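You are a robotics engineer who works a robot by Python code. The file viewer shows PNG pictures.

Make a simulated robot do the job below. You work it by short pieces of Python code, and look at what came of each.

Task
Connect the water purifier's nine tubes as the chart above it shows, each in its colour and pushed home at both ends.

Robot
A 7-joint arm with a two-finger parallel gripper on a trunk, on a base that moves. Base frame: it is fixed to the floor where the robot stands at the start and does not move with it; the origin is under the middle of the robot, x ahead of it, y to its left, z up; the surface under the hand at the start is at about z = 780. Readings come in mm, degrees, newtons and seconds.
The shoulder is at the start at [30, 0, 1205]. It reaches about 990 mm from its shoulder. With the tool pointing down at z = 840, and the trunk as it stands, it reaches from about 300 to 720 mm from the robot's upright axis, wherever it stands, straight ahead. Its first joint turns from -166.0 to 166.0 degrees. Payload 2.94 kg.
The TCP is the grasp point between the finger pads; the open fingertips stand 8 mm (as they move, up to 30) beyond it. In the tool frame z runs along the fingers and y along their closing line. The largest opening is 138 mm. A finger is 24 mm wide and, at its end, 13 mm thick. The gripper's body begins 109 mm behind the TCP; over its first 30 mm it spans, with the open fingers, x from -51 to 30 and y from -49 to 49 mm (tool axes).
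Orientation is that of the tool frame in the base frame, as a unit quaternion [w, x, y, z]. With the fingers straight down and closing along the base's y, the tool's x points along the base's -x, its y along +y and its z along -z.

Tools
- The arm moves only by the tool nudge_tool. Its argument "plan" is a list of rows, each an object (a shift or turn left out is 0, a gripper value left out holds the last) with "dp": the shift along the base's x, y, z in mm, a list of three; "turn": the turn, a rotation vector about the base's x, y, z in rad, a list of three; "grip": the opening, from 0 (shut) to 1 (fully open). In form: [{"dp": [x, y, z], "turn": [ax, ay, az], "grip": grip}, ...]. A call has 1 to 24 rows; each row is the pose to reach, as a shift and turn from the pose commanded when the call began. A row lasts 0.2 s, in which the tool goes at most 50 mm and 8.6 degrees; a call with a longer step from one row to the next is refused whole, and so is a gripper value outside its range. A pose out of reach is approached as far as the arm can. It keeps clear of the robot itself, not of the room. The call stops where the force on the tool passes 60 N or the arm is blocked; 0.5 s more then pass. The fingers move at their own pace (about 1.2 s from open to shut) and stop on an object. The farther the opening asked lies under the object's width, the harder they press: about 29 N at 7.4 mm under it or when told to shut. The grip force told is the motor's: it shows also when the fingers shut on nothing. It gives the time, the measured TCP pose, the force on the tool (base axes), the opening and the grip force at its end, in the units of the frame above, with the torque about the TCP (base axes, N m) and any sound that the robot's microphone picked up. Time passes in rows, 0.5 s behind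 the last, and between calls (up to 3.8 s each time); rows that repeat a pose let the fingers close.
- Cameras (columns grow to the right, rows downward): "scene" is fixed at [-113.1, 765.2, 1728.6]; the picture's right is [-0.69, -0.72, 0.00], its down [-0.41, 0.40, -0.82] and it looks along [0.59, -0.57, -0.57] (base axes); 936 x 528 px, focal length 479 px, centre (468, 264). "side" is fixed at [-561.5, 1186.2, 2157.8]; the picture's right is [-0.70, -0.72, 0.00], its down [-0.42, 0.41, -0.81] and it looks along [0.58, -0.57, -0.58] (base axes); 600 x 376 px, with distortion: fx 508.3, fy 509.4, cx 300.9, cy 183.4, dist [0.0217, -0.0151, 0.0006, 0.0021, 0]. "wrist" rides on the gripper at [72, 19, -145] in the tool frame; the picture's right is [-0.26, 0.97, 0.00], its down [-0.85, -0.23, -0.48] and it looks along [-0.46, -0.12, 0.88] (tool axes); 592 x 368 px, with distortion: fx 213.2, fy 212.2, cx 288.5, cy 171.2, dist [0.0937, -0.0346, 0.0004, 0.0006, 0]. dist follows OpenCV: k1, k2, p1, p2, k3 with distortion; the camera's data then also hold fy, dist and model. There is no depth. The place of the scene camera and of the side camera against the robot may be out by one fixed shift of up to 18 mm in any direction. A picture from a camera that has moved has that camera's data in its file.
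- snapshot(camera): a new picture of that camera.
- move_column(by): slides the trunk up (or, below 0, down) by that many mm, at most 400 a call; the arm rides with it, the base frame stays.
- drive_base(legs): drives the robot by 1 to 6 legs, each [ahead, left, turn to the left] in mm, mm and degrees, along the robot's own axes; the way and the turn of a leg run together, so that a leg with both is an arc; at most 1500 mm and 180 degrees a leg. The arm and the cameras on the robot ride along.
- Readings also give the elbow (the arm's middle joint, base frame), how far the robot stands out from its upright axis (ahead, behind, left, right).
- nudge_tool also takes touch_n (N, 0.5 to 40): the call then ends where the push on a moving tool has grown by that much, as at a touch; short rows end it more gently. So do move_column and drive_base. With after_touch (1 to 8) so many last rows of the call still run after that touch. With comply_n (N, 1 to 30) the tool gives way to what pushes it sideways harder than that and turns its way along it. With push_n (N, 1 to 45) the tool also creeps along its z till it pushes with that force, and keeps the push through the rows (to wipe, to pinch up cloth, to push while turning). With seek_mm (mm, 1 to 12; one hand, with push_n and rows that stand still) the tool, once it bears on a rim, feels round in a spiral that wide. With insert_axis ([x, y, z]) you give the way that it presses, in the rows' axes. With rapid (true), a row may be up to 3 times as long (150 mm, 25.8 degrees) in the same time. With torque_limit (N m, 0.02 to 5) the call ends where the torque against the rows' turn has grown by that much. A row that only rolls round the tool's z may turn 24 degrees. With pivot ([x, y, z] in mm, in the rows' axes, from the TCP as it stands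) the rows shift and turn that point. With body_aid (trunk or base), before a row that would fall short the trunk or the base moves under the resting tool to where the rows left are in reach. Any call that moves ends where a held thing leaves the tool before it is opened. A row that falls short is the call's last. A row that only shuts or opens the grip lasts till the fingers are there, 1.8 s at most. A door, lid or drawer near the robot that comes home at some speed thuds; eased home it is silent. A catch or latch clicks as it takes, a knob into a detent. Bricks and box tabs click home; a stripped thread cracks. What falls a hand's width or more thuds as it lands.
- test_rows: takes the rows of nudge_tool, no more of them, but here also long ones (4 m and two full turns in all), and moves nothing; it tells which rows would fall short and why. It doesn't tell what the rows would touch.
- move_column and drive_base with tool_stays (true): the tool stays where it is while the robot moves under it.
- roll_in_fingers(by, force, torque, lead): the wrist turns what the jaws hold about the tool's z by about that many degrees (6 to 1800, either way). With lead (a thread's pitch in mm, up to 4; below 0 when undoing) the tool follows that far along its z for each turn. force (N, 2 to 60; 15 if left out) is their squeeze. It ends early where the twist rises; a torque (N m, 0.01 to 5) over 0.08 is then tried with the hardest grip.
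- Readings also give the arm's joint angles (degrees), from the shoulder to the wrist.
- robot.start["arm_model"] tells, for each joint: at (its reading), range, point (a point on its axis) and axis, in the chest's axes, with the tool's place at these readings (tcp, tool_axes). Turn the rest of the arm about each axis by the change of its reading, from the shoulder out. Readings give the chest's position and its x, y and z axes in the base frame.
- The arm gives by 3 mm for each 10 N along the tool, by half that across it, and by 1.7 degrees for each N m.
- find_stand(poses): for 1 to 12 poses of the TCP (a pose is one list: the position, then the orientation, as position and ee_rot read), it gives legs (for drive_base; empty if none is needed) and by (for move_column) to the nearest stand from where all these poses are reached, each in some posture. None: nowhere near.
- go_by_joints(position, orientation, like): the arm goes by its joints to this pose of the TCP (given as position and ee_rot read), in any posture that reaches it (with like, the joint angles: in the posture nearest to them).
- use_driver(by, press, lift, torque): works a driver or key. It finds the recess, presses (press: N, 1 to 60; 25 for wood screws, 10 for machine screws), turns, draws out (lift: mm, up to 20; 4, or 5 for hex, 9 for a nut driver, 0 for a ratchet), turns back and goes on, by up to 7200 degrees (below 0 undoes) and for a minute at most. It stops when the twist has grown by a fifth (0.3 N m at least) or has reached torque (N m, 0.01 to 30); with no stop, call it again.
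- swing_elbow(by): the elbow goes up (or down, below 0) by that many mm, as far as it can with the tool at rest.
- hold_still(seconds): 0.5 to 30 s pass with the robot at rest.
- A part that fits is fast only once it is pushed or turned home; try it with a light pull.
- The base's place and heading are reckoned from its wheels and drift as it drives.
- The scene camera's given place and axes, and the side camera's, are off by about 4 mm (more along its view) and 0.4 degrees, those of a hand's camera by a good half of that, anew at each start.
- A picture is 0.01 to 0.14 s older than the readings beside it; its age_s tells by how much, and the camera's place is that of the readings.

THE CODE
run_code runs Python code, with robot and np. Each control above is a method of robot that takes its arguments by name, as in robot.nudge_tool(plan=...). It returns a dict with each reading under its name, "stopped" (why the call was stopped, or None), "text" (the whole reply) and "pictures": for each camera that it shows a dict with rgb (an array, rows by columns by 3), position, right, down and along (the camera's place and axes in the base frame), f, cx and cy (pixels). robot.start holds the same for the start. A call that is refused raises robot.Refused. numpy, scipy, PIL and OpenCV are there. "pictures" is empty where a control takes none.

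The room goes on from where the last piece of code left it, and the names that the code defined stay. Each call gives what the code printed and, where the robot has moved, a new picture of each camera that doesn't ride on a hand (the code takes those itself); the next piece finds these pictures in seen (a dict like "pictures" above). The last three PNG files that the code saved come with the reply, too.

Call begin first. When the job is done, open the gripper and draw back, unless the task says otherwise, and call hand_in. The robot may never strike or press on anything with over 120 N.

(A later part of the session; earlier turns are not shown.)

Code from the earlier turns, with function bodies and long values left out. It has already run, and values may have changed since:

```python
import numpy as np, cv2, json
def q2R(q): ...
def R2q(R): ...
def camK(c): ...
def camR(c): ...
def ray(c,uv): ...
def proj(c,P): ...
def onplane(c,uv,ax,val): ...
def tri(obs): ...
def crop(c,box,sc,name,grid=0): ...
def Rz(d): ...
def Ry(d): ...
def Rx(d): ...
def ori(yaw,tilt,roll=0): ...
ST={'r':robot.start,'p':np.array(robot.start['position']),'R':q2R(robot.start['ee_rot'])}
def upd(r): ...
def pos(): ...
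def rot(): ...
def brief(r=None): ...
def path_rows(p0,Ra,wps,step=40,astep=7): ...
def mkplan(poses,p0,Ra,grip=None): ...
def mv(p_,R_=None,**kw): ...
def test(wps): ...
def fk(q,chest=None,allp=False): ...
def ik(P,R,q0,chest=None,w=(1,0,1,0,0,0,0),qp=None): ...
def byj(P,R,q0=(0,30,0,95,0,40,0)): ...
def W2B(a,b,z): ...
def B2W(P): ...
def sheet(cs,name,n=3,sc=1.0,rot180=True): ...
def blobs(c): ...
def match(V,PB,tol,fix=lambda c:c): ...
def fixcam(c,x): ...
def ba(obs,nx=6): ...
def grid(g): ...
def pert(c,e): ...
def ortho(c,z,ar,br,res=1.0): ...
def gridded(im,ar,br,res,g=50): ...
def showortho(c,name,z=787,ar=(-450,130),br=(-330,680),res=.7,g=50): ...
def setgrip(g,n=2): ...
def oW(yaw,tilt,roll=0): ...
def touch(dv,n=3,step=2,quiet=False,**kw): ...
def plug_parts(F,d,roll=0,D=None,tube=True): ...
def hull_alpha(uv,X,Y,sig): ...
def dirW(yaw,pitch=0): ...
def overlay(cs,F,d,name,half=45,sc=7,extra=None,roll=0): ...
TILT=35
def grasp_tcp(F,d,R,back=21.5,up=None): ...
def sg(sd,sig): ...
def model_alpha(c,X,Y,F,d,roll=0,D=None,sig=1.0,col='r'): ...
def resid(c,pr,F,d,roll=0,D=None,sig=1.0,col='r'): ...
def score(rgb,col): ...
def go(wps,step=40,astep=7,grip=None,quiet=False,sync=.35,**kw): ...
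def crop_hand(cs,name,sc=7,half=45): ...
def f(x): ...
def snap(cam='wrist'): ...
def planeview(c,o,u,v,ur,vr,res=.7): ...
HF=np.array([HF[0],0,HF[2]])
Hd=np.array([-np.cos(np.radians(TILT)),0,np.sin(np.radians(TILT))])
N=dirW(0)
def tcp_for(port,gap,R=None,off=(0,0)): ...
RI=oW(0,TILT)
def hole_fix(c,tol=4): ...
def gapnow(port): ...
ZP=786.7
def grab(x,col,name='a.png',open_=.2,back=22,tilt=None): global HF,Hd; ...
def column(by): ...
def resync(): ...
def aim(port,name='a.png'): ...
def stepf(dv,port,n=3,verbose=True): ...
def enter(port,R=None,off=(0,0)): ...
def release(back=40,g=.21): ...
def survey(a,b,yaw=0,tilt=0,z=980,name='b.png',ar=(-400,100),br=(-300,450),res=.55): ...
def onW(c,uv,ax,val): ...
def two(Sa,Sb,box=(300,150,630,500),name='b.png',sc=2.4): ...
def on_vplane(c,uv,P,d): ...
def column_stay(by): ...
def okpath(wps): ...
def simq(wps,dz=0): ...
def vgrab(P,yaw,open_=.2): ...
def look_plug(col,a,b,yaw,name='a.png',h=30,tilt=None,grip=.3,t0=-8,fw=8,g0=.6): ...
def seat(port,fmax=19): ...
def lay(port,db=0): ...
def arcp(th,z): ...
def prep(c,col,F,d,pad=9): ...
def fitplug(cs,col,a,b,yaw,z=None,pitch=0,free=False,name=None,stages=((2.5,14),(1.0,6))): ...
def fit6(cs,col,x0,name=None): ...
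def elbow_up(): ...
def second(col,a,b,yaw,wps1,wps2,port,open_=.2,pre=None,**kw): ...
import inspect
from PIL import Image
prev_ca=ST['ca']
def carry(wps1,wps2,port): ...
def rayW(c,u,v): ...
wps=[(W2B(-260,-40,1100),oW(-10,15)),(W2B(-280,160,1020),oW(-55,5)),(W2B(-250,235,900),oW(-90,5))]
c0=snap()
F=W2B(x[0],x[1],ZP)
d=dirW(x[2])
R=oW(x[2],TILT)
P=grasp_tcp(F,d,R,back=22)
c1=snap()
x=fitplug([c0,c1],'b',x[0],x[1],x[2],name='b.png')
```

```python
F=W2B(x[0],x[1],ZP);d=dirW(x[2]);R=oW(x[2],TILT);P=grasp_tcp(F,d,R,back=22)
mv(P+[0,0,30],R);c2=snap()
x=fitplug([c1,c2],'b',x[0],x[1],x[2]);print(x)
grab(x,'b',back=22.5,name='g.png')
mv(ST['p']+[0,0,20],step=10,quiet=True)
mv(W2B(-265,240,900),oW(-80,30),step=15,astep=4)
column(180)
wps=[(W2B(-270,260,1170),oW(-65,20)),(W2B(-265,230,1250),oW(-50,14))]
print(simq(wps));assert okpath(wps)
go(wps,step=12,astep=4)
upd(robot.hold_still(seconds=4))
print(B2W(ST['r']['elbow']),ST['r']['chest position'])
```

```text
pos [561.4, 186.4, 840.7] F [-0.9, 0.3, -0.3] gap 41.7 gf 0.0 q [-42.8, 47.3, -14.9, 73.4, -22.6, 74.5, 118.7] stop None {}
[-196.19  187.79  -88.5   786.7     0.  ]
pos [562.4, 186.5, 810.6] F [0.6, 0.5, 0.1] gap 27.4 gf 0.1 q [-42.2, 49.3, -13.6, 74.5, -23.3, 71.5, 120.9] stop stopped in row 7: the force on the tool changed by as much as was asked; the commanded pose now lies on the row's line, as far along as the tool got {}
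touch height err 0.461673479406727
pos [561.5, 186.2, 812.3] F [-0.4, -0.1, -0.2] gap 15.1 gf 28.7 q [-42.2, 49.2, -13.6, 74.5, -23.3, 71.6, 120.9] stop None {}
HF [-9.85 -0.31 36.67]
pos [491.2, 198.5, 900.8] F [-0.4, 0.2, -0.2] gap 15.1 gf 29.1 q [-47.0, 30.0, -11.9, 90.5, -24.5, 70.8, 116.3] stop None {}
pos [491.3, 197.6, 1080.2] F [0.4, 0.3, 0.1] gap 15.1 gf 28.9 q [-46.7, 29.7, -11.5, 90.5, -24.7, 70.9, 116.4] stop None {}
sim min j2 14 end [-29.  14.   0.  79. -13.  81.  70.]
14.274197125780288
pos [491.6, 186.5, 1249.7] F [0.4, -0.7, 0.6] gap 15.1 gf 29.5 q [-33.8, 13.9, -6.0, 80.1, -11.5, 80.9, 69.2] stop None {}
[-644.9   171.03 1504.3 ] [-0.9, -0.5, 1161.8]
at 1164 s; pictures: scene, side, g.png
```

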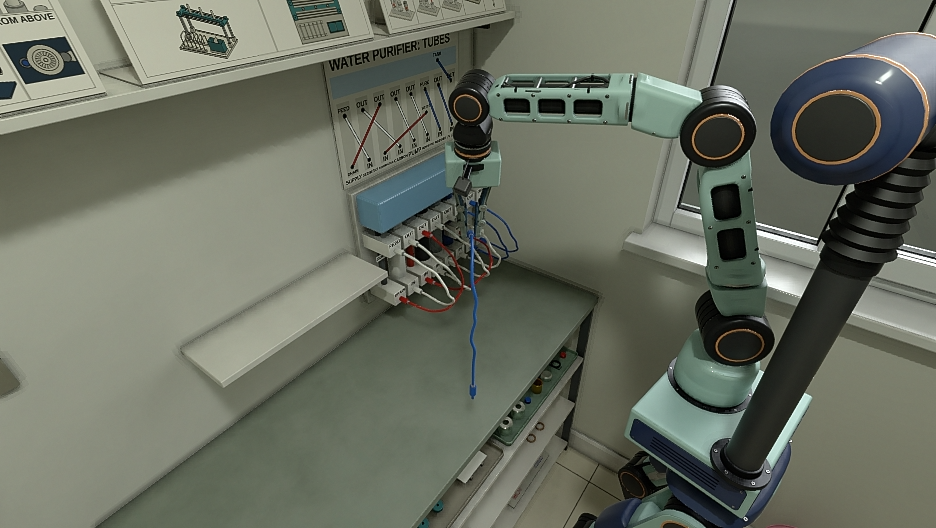

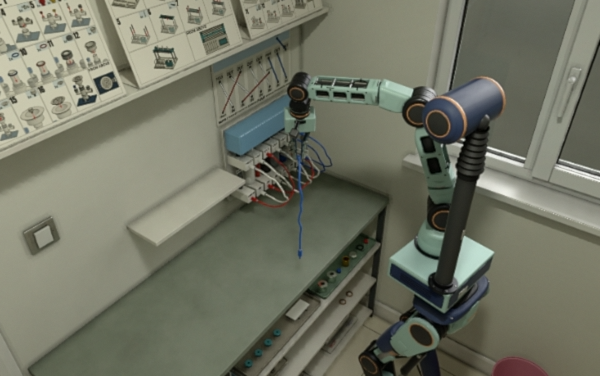

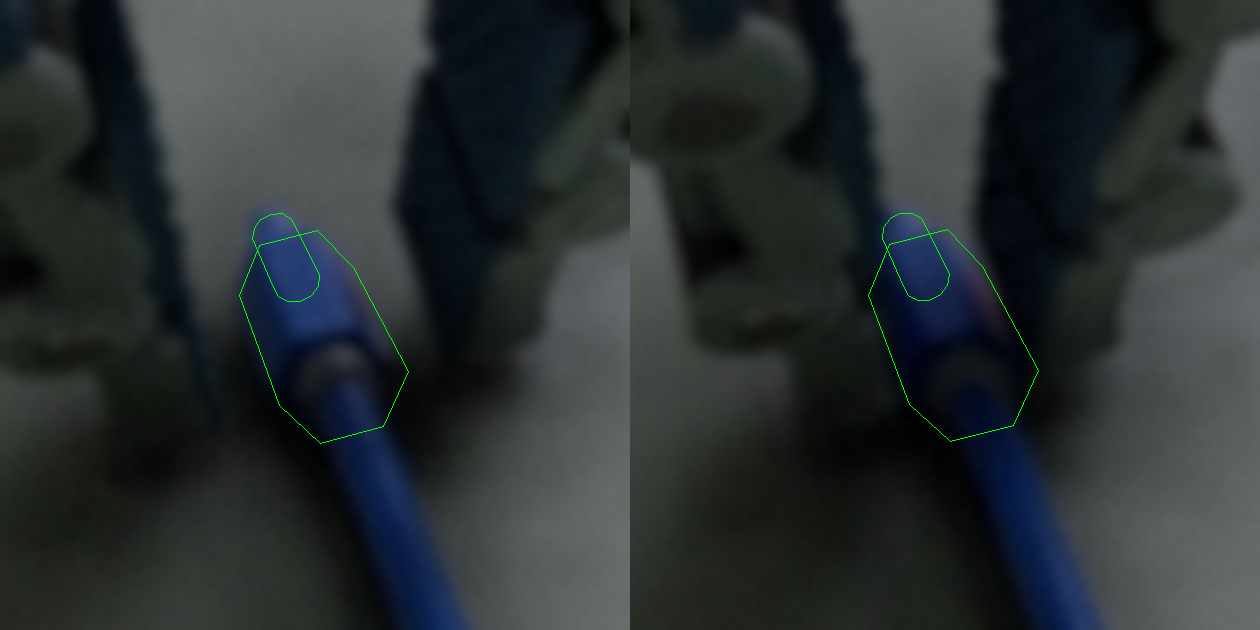

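```python
wps=[(W2B(-225,40,1245),oW(-25,18)),(W2B(-180,-110,1225),oW(0,30)),(W2B(-170,-134,1210),RI)]
print(simq(wps));assert okpath(wps)
go(wps,step=10,astep=3)
upd(robot.hold_still(seconds=4))
ims=[]
for z in (1210,1195,1180,1167):
    mv(W2B(-170,-134,z),RI,step=5,quiet=True);upd(robot.hold_still(seconds=1.5))
    S=snap('scene');ims.append(Image.fromarray(S['rgb']).crop((480,170,570,350)).resize((405,810),Image.LANCZOS))
im=Image.new('RGB',(405*4,810))
for i,m in enumerate(ims): im.paste(m,(405*i,0))
im.save('a.png');print(B2W(tcp_for('K',0)))
```

```text
sim min j2 11 end [ 21.  20.  -0.  85.  24.  47. -43.]
10.583423311305182
pos [652.5, -153.4, 1209.8] F [0.0, 0.1, -0.4] gap 15.1 gf 28.6 q [15.7, 20.1, -7.1, 84.9, 27.5, 47.8, -45.9] stop None {}
[ -29.17 -134.33 1167.35]
at 1187 s; pictures: scene, side, a.png
```

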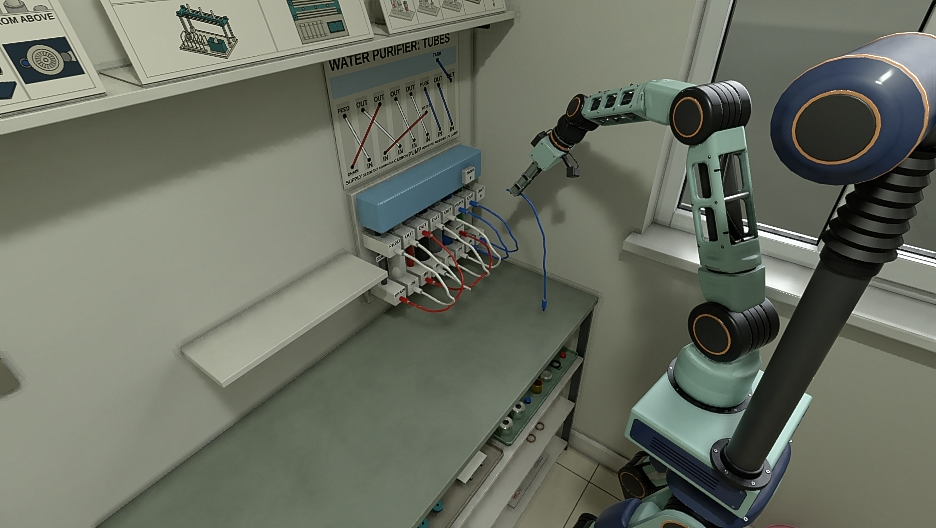

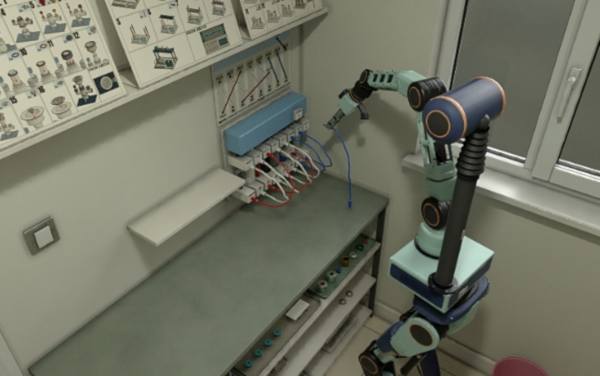

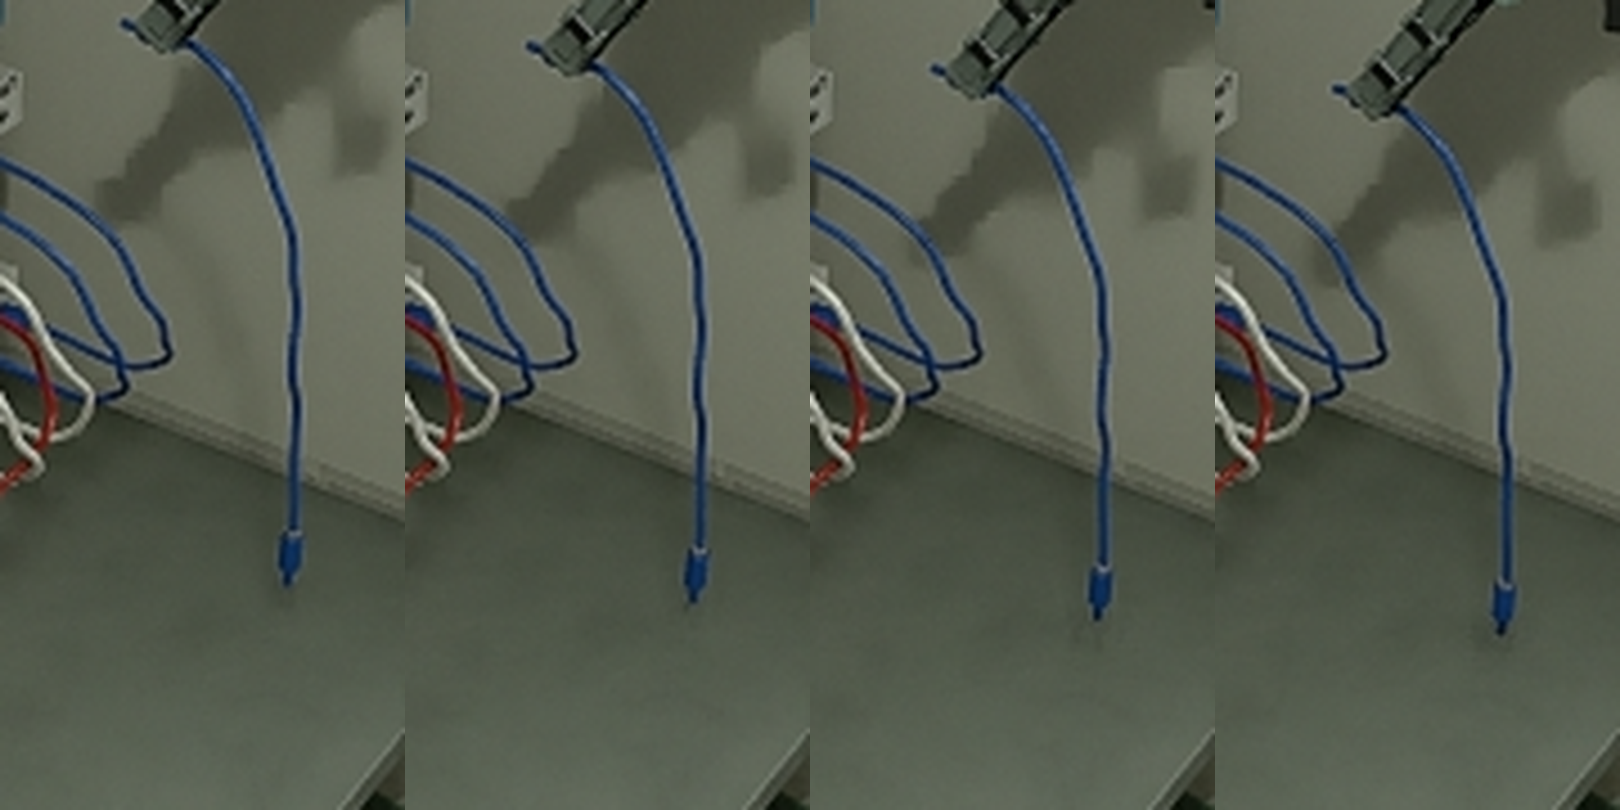

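```python
S=snap('scene');c=snap()
o,d=rayW(S,543.6,310.9);print([(o+d*(bb-o[1])/d[1]).round(0) for bb in (-120,-134,-150)])
Image.fromarray(c['rgb']).resize((1480,920),Image.LANCZOS).save('a.png')
```

```text
[array([-282., -120.,  790.]), array([-276., -134.,  778.]), array([-268., -150.,  764.])]
at 1187 s; pictures: a.png
```

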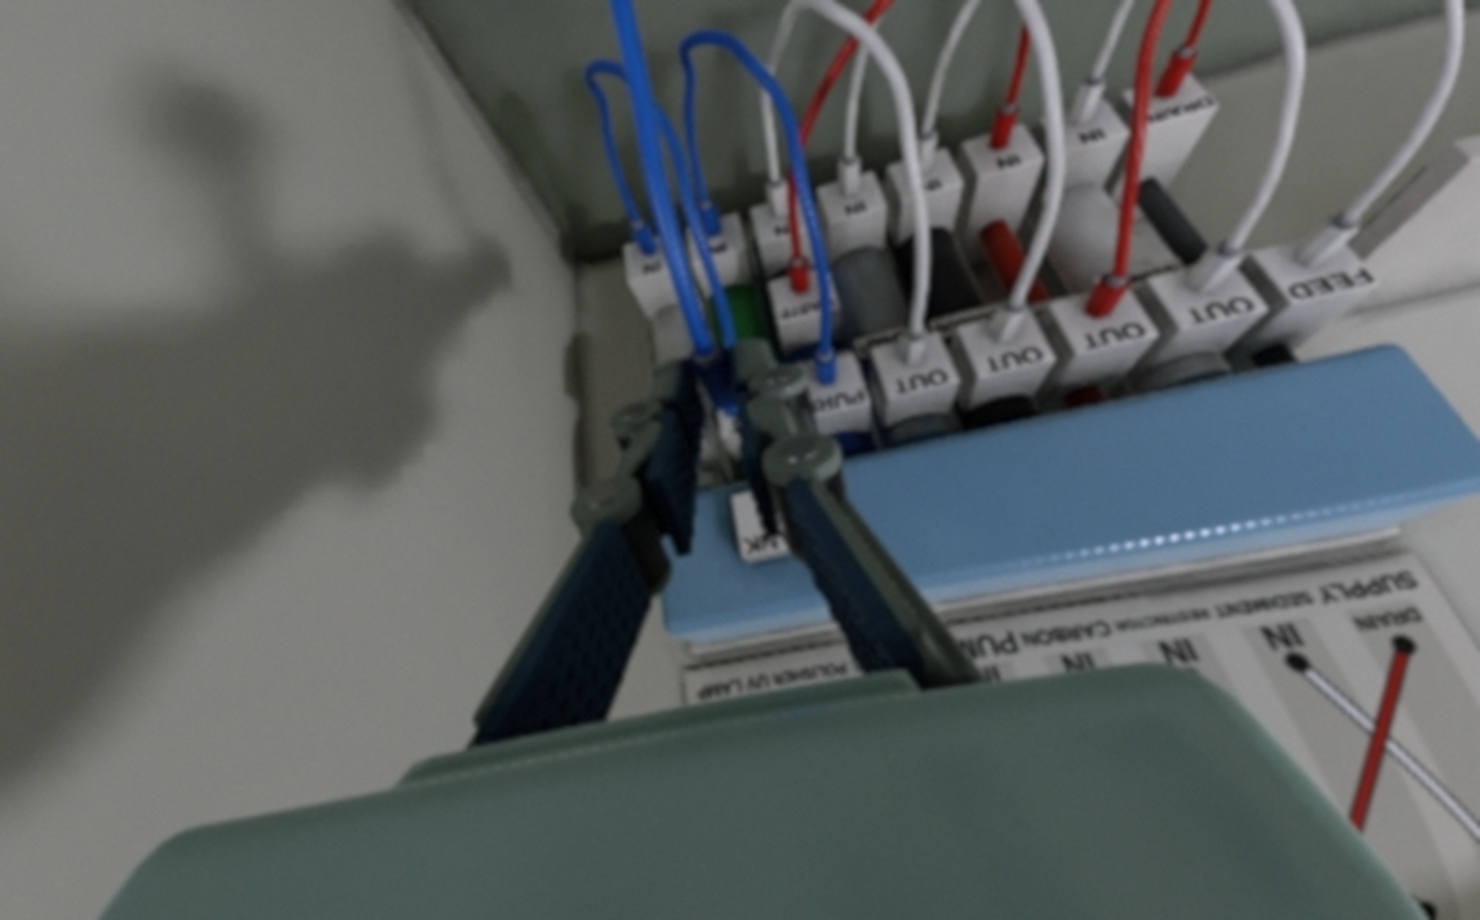

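```python
RF=oW(0,55,180);print((RF@Hd).round(3),RF.T@np.array([0,0,1.]))
Fh=W2B(-136,-138,800);Pg=Fh-RF@HF;print(B2W(Pg))
for chz in (900,985,1080,1162,1230):
    ch=np.array([0,0,chz]);out=[]
    for P,R,q0 in [(Pg-60*RF[:,2],RF,[20,30,0,110,60,30,100]),(Pg,RF,[20,30,0,110,60,30,100]),(W2B(-235,-120,950),RF,[20,30,0,110,60,30,100]),(W2B(-200,-130,1060),oW(0,45,90),[20,30,0,90,30,40,40]),(tcp_for('T8',0),RI,[20,30,0,60,20,50,-40])]:
        q,e=ik(P,R,q0,ch,w=(0,0,1,0,0,0,0));out.append((q.round(0).tolist(),round(e,1)))
    print(chz);[print('  ',o_) for o_ in out]
print(okpath([(tcp_for('K',45),RI),(tcp_for('K',-8),RI)]))
```

```text
[ 0.93  0.17 -0.34] [0.82 0.   0.57]
[-171.69 -138.    787.03]
900
   ([41.0, 79.0, 12.0, 100.0, 127.0, 115.0, -7.0], 0.0)
   ([30.0, 73.0, 4.0, 97.0, 142.0, 115.0, 3.0], 0.0)
   ([31.0, 45.0, 1.0, 123.0, 144.0, 115.0, 8.0], 0.0)
   ([41.0, 37.0, 0.0, 77.0, 88.0, 96.0, -24.0], 0.0)
   ([19.0, 52.0, -1.0, 11.0, 17.0, 80.0, -26.0], 41.2)
985
   ([41.0, 92.0, 12.0, 87.0, 125.0, 115.0, -7.0], 0.0)
   ([31.0, 87.0, 6.0, 85.0, 139.0, 115.0, 1.0], 0.0)
   ([41.0, 60.0, 12.0, 117.0, 132.0, 115.0, -5.0], 0.0)
   ([41.0, 42.0, 0.0, 82.0, 87.0, 95.0, -34.0], 0.0)
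   ([19.0, 58.0, -0.0, 11.0, 17.0, 79.0, -27.0], 10.3)
1080
   ([37.0, 108.0, 9.0, 66.0, 129.0, 115.0, -1.0], 0.0)
   ([27.0, 103.0, 1.0, 66.0, 145.0, 115.0, 6.0], 0.0)
   ([44.0, 76.0, 14.0, 106.0, 124.0, 115.0, -12.0], 0.0)
   ([41.0, 51.0, 0.0, 83.0, 86.0, 94.0, -44.0], 0.0)
   ([19.0, 51.0, 0.0, 40.0, 19.0, 59.0, -34.0], 0.0)
1162
   ([31.0, 118.0, -0.0, 52.0, 143.0, 114.0, 7.0], 22.5)
   ([26.0, 118.0, 0.0, 44.0, 149.0, 109.0, 11.0], 7.7)
   ([44.0, 89.0, 14.0, 94.0, 121.0, 115.0, -12.0], 0.0)
   ([41.0, 60.0, 0.0, 81.0, 85.0, 94.0, -51.0], 0.0)
   ([19.0, 51.0, 0.0, 53.0, 22.0, 47.0, -40.0], 0.0)
1230
   ([32.0, 118.0, -0.0, 55.0, 142.0, 111.0, 5.0], 72.6)
   ([27.0, 118.0, 0.0, 49.0, 148.0, 107.0, 9.0], 55.3)
   ([42.0, 100.0, 13.0, 82.0, 120.0, 115.0, -10.0], 0.0)
   ([41.0, 69.0, 0.0, 76.0, 85.0, 94.0, -55.0], 0.0)
   ([19.0, 55.0, -0.0, 58.0, 26.0, 39.0, -45.0], 0.0)
True
at 1187 s; pictures: scene, side
```

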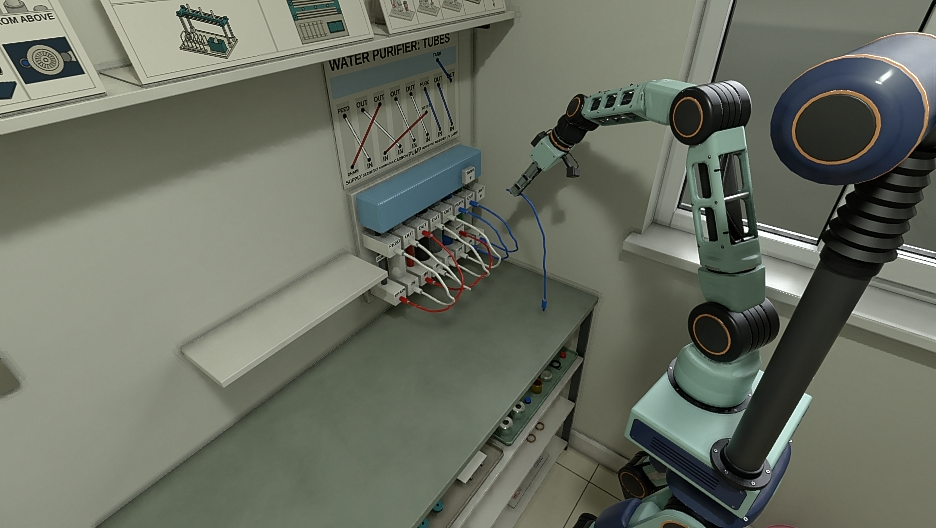

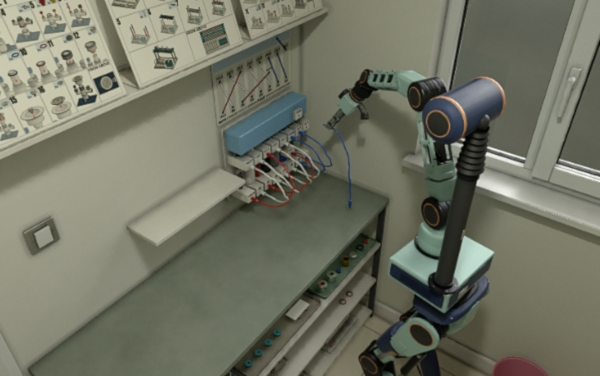

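```python
def oS(yaw,tilt,spin): return oW(yaw,tilt)@Rz(spin)
RF=oS(0,55,180);print((RF@Hd).round(3),RF.T@np.array([0,0,1.]))
Fh=W2B(-136,-138,800);Pg=Fh-RF@HF;print(B2W(Pg))
for chz in (800,900,985,1080,1162):
    ch=np.array([0,0,chz]);out=[]
    for P,R,q0 in [(Pg-60*RF[:,2],RF,[20,30,0,110,60,30,100]),(Pg,RF,[20,30,0,110,60,30,100]),(W2B(-235,-120,950),RF,[20,30,0,110,60,30,100]),(W2B(-200,-130,1060),oS(0,45,90),[20,30,0,90,30,40,40]),(tcp_for('T8',0),RI,[20,30,0,60,20,50,-40])]:
        q,e=ik(P,R,q0,ch,w=(0,0,1,0,0,0,0));out.append((q.round(0).tolist(),round(e,1)))
    print(chz);[print('  ',o_) for o_ in out]
```

```text
[-0. -0. -1.] [ 0.82  0.   -0.57]
[-160.39 -138.    829.1 ]
800
   ([29.0, 9.0, -0.0, 108.0, 67.0, 34.0, 92.0], 0.0)
   ([25.0, 17.0, 0.0, 104.0, 72.0, 30.0, 88.0], 0.0)
   ([30.0, 1.0, -0.0, 104.0, 53.0, 41.0, 110.0], 0.0)
   ([25.0, 12.0, 0.0, 66.0, 27.0, 66.0, 52.0], 0.0)
   ([19.0, 46.0, 0.0, 11.0, 16.0, 80.0, -24.0], 84.0)
900
   ([29.0, 17.0, 0.0, 116.0, 92.0, 31.0, 63.0], 0.0)
   ([25.0, 25.0, 0.0, 110.0, 99.0, 29.0, 58.0], 0.0)
   ([30.0, 5.0, -0.0, 115.0, 72.0, 33.0, 86.0], 0.0)
   ([25.0, 9.0, 0.0, 86.0, 32.0, 50.0, 42.0], 0.0)
   ([19.0, 52.0, -1.0, 11.0, 17.0, 80.0, -26.0], 41.2)
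985
   ([29.0, 27.0, 0.0, 119.0, 111.0, 34.0, 39.0], 0.0)
   ([25.0, 35.0, 0.0, 112.0, 117.0, 32.0, 36.0], 0.0)
   ([30.0, 13.0, 0.0, 122.0, 94.0, 32.0, 60.0], 0.0)
   ([25.0, 11.0, 0.0, 98.0, 40.0, 39.0, 30.0], 0.0)
   ([19.0, 58.0, -0.0, 11.0, 17.0, 79.0, -27.0], 10.3)
1080
   ([29.0, 40.0, 0.0, 119.0, 126.0, 40.0, 21.0], 0.0)
   ([25.0, 48.0, 0.0, 110.0, 130.0, 38.0, 21.0], 0.0)
   ([30.0, 25.0, 0.0, 125.0, 116.0, 36.0, 33.0], 0.0)
   ([25.0, 16.0, 0.0, 107.0, 56.0, 29.0, 11.0], 0.0)
   ([19.0, 51.0, 0.0, 40.0, 19.0, 59.0, -34.0], 0.0)
1162
   ([29.0, 53.0, 0.0, 115.0, 133.0, 46.0, 11.0], 0.0)
   ([25.0, 60.0, 0.0, 105.0, 136.0, 43.0, 13.0], 0.0)
   ([30.0, 37.0, 0.0, 125.0, 129.0, 42.0, 17.0], 0.0)
   ([25.0, 23.0, -0.0, 112.0, 79.0, 25.0, -14.0], 0.0)
   ([19.0, 51.0, 0.0, 53.0, 22.0, 47.0, -40.0], 0.0)
at 1187 s; pictures: none, as the robot has not moved
```

```python
mv(tcp_for('K',90)+[0,0,8],RI,step=5,quiet=True)
mv(tcp_for('K',45),RI,step=4)
upd(robot.hold_still(seconds=2))
aim('K')
S=snap('scene');Image.fromarray(S['rgb']).crop((440,150,570,330)).resize((780,1080),Image.LANCZOS).save('c.png')
crop_hand([prev_ca,ST['ca']],'b.png',6,50)
```

```text
pos [745.8, -137.1, 1168.2] F [0.2, -0.2, 0.0] gap 15.1 gf 28.4 q [12.6, 35.6, -6.6, 67.7, 26.6, 47.7, -40.2] stop None {}
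holes 1 true-cmd in W [0.45 0.1  1.01]
at 1194 s; pictures: scene, side, a.png, c.png, b.png
```

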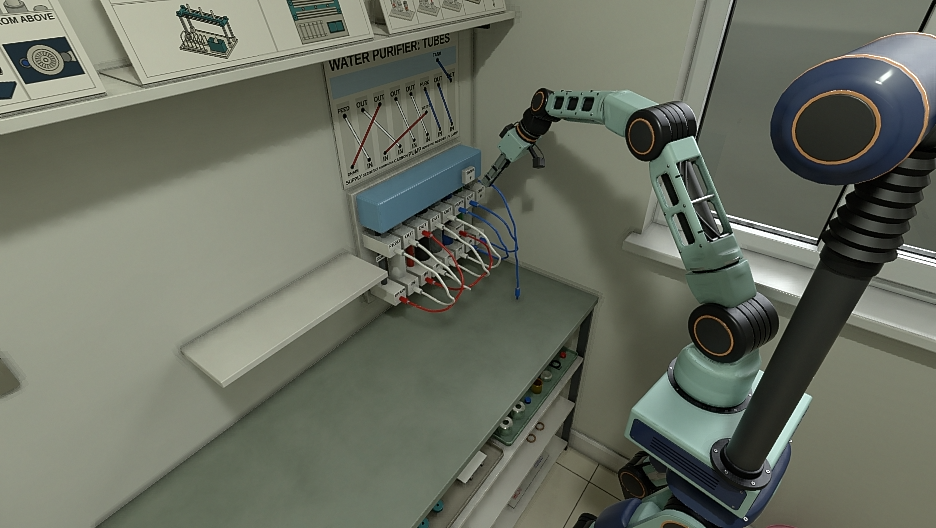

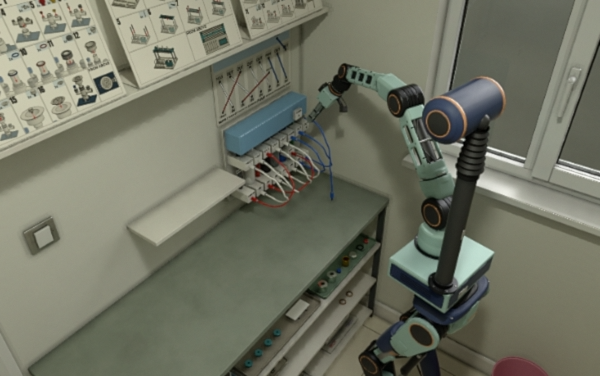

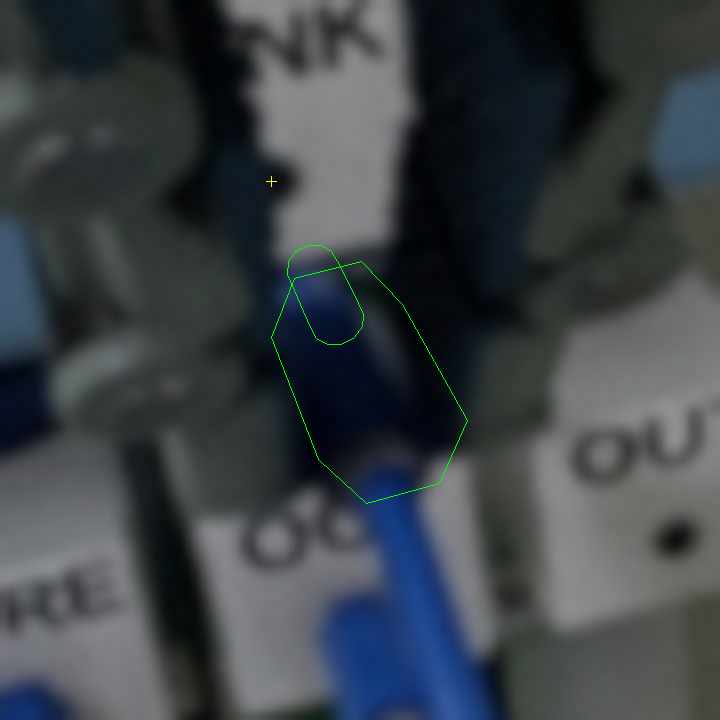

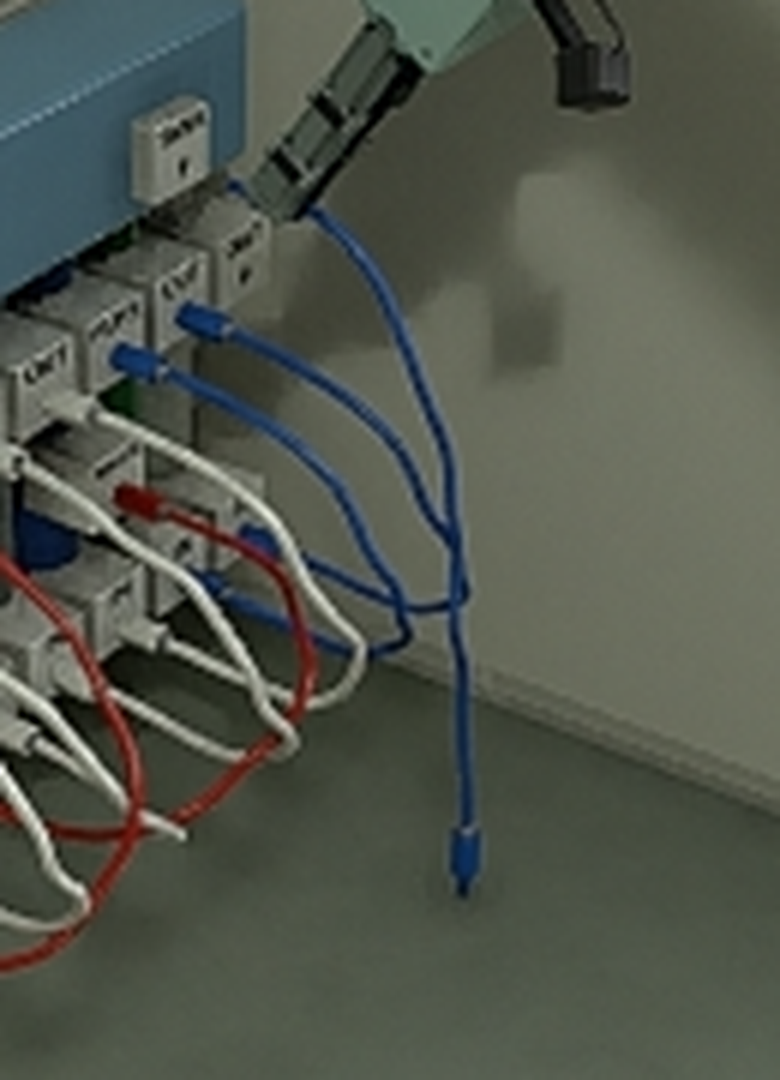

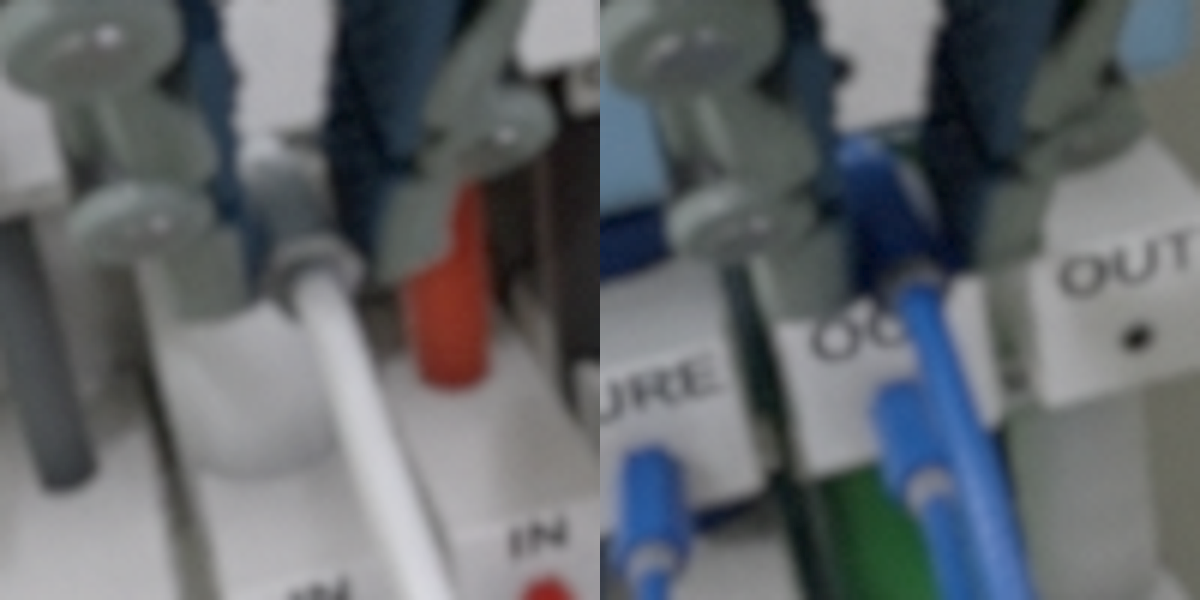

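```python
if enter('K',off=(-.3,.2)):
    ok=seat('K'); print('seat',ok)
    if ok:
        release()
        crop_hand([ST['cr']],'a.png',6,70)
        mv(W2B(-170,-125,1230),RI,step=20)
        upd(robot.hold_still(seconds=2))
        S=snap('scene');Image.fromarray(S['rgb']).crop((440,150,570,330)).resize((780,1080),Image.LANCZOS).save('c.png')
```

```text
first touch [-9.72 -0.96 -0.12] [-1.69 -2.64  0.3 ] True
push -9.4/4 -6.7/4 -5.1/6 -6.9/9 -5.3/11 -3.8/14 -0.8/10* -0.5/12 -0.8/16 -0.8/19 side [-0.   1.6] gap 15.1
pull 6.0 N [-0.8 -2.4 -0.1] [ 0.2 -0.7 -0.9] heard ['snap'] holds True
seat True
pos [764.2, -132.2, 1200.1] F [-0.6, -0.3, 0.6] gap 28.7 gf 0.0 q [11.6, 38.6, -7.5, 57.2, 24.3, 54.2, -35.2] stop None {}
pos [648.3, -144.0, 1229.4] F [0.5, -0.1, -0.1] gap 28.7 gf 0.1 q [15.2, 18.7, -6.6, 83.6, 25.6, 49.7, -42.6] stop None {}
at 1216 s; pictures: scene, side, a.png, c.png
```

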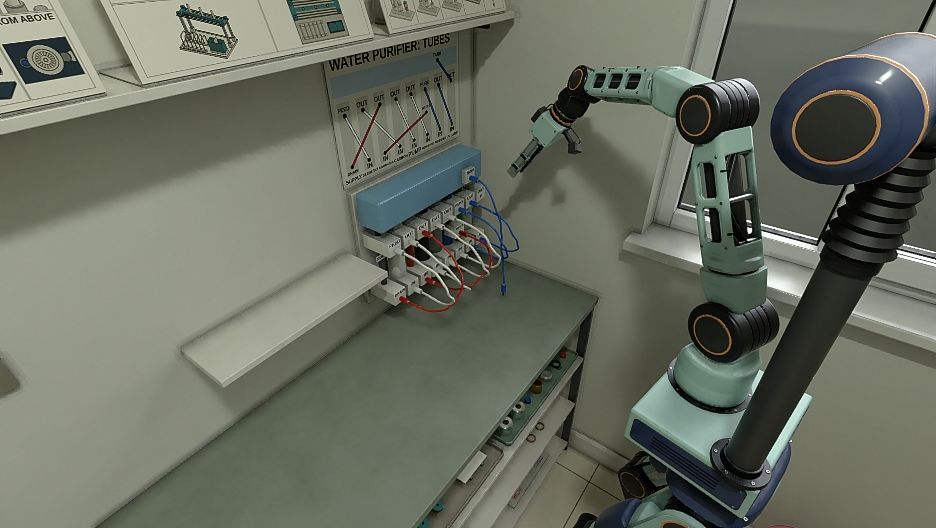

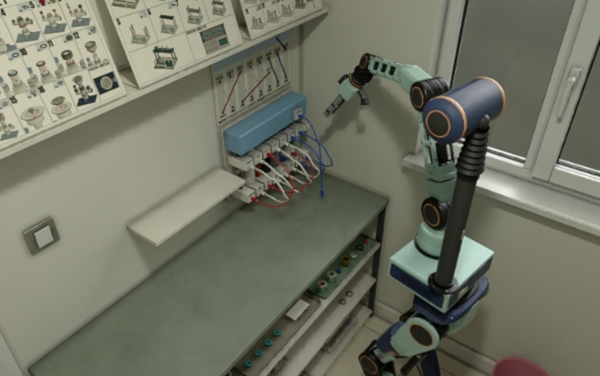

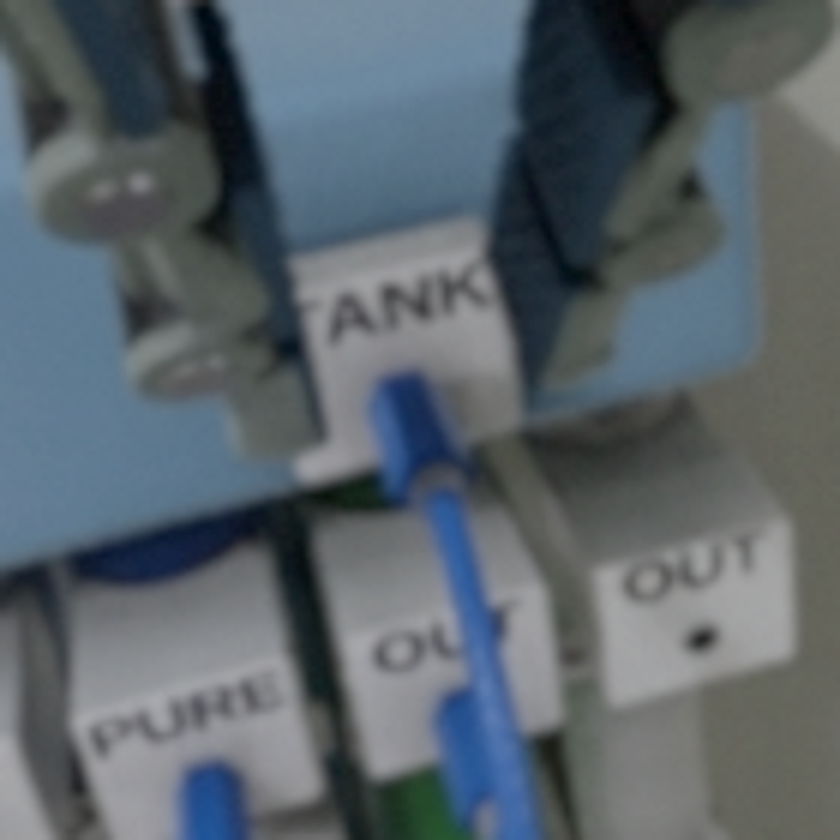

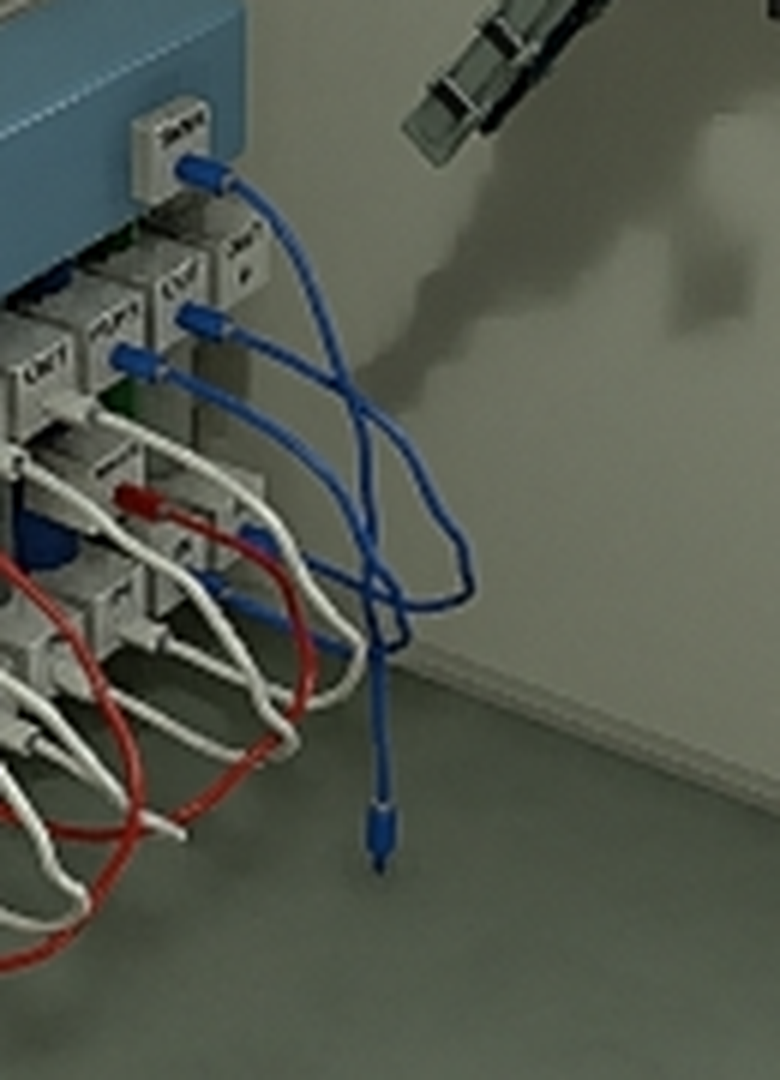

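```python
mv(W2B(-225,-100,1200),RI,step=25)
column(985-ST['r']['chest position'][2])
wps=[(W2B(-235,-100,1000),oS(0,42,0)),(W2B(-235,-100,990),oS(0,45,90)),(W2B(-235,-100,970),oS(0,50,179)),(W2B(-235,-100,900),RF)]
print(simq(wps));assert okpath(wps)
go(wps,step=25,astep=7,grip=.5)
print(B2W(ST['r']['elbow']))
c=snap();Image.fromarray(c['rgb']).resize((1480,920),Image.LANCZOS).save('a.png');V=[c]
```

```text
pos [591.5, -129.0, 1200.2] F [0.3, 0.4, 0.2] gap 28.7 gf 0.0 q [16.0, 10.2, -5.7, 99.8, 27.8, 42.6, -47.4] stop None {}
pos [591.3, -130.8, 1026.5] F [-0.8, 0.7, 0.6] gap 28.7 gf 0.1 q [15.5, 10.3, -6.4, 99.6, 27.9, 42.9, -47.5] stop None {}
sim min j2 8 end [ 27.  17.   0. 127. 111.  32.  42.]
7.668505441588242
pos [580.2, -132.2, 898.9] F [-0.3, -0.1, 0.0] gap 68.6 gf 0.0 q [17.7, 18.0, -10.5, 126.8, 111.7, 34.9, 42.7] stop None {}
[-631.61   54.76 1321.1 ]
at 1227 s; pictures: scene, side, a.png
```

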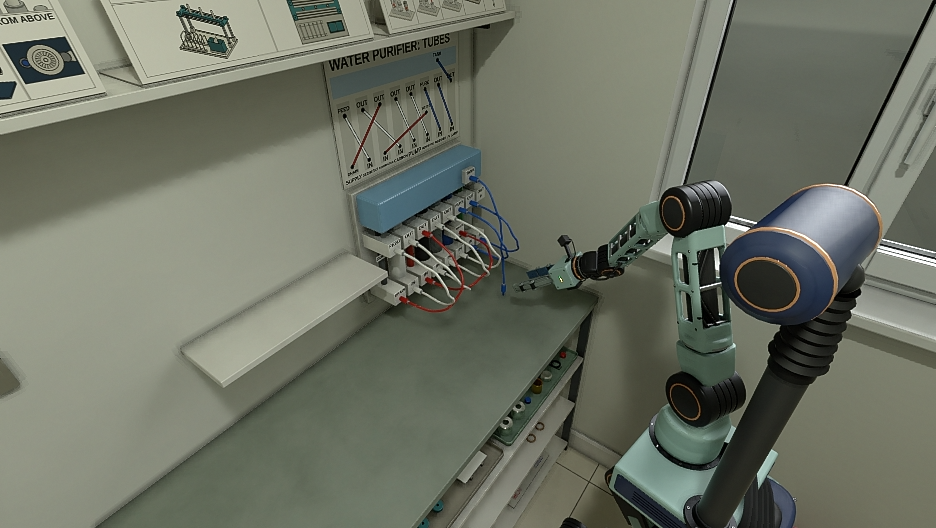

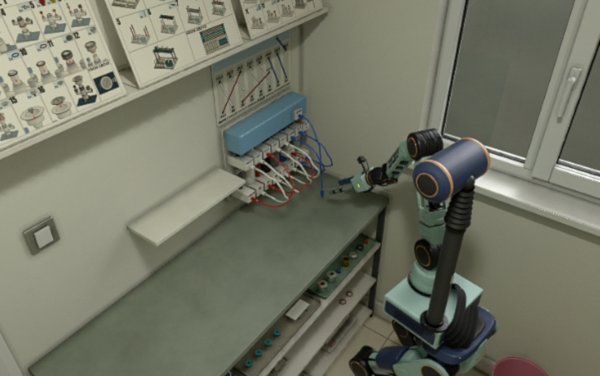

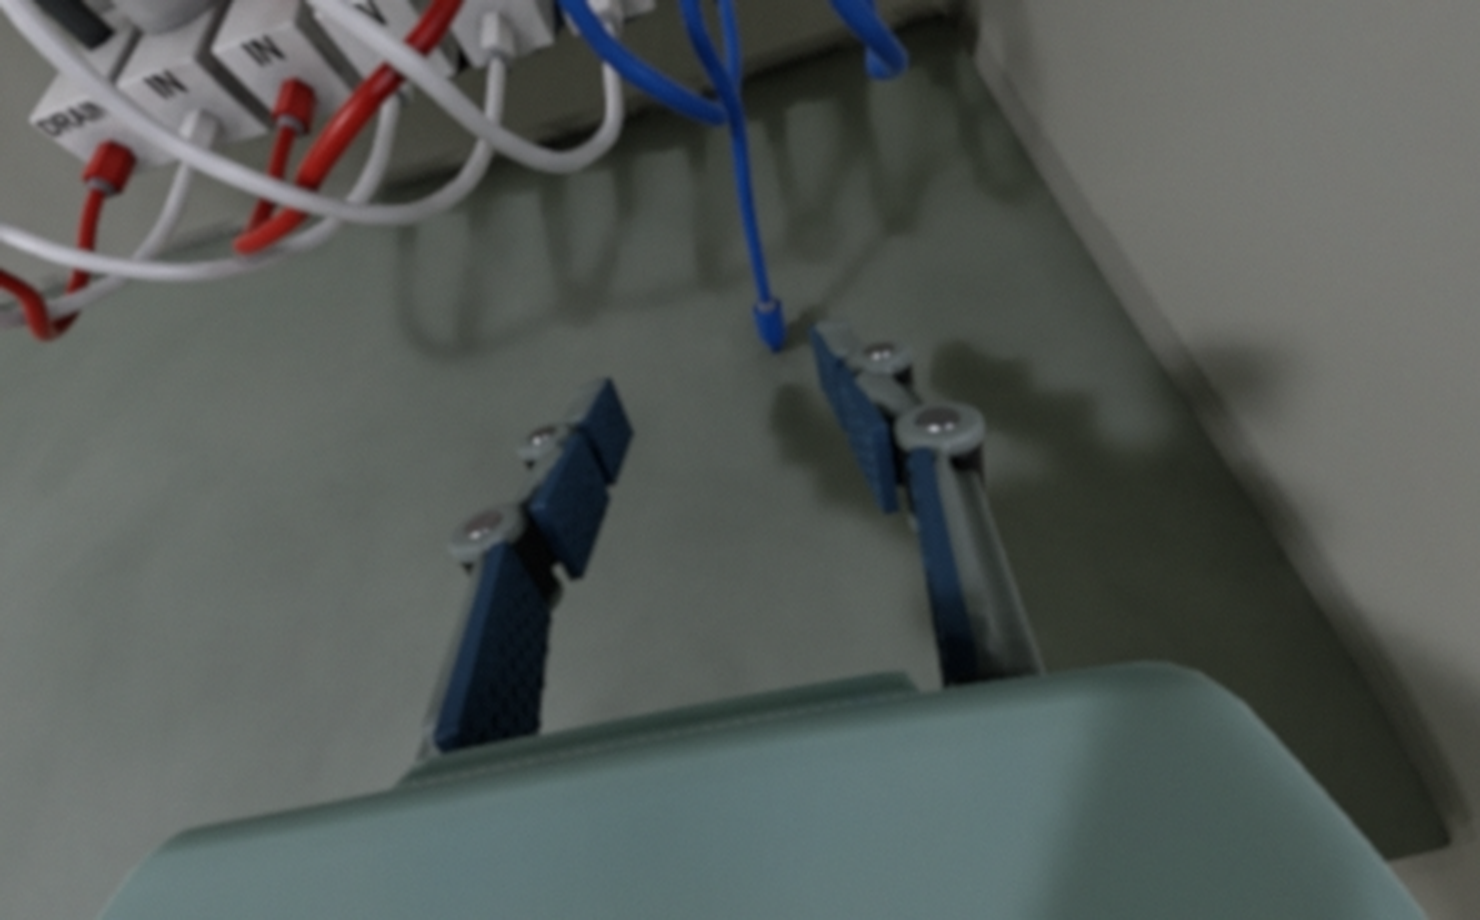

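```python
for P,R,g in [((-225,-30,825),oS(0,58,180),1.0),((-215,-135,825),oS(0,58,180),.6),((-205,-135,858),RF,.5)]:
    mv(W2B(*P),R,grip=g,step=20);upd(robot.hold_still(seconds=.5));V.append(snap())
F0=W2B(-136,-136,800)
overlay(V,F0,np.array([0.01,0,-1.]),'a.png',half=35,sc=6)
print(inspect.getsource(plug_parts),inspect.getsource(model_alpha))
```

```text
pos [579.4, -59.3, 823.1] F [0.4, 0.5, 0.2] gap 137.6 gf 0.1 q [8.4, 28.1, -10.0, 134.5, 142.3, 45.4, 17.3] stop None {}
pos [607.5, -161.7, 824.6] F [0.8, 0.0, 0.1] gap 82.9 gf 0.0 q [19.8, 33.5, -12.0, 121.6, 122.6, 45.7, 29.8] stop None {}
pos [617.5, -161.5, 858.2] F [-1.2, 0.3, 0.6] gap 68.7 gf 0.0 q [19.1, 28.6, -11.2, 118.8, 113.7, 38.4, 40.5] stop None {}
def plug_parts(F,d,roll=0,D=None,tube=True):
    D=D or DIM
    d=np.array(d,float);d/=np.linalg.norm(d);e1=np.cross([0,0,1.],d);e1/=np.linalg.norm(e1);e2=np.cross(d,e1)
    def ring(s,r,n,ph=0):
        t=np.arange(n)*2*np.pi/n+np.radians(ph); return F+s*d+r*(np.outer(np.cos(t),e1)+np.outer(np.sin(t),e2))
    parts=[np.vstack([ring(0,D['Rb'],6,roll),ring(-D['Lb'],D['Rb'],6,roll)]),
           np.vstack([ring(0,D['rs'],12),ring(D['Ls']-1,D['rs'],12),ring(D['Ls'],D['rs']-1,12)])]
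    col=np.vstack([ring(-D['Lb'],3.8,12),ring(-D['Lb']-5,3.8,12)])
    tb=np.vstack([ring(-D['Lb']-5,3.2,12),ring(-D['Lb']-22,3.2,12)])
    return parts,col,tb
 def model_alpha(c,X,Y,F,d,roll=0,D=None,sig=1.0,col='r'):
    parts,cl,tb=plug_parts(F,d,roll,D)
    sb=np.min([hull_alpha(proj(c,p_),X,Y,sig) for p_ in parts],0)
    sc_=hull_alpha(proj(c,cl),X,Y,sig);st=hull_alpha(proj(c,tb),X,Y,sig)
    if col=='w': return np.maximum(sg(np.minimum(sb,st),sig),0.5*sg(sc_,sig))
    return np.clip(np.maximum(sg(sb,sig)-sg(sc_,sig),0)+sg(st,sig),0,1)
at 1233 s; pictures: scene, side, a.png
```

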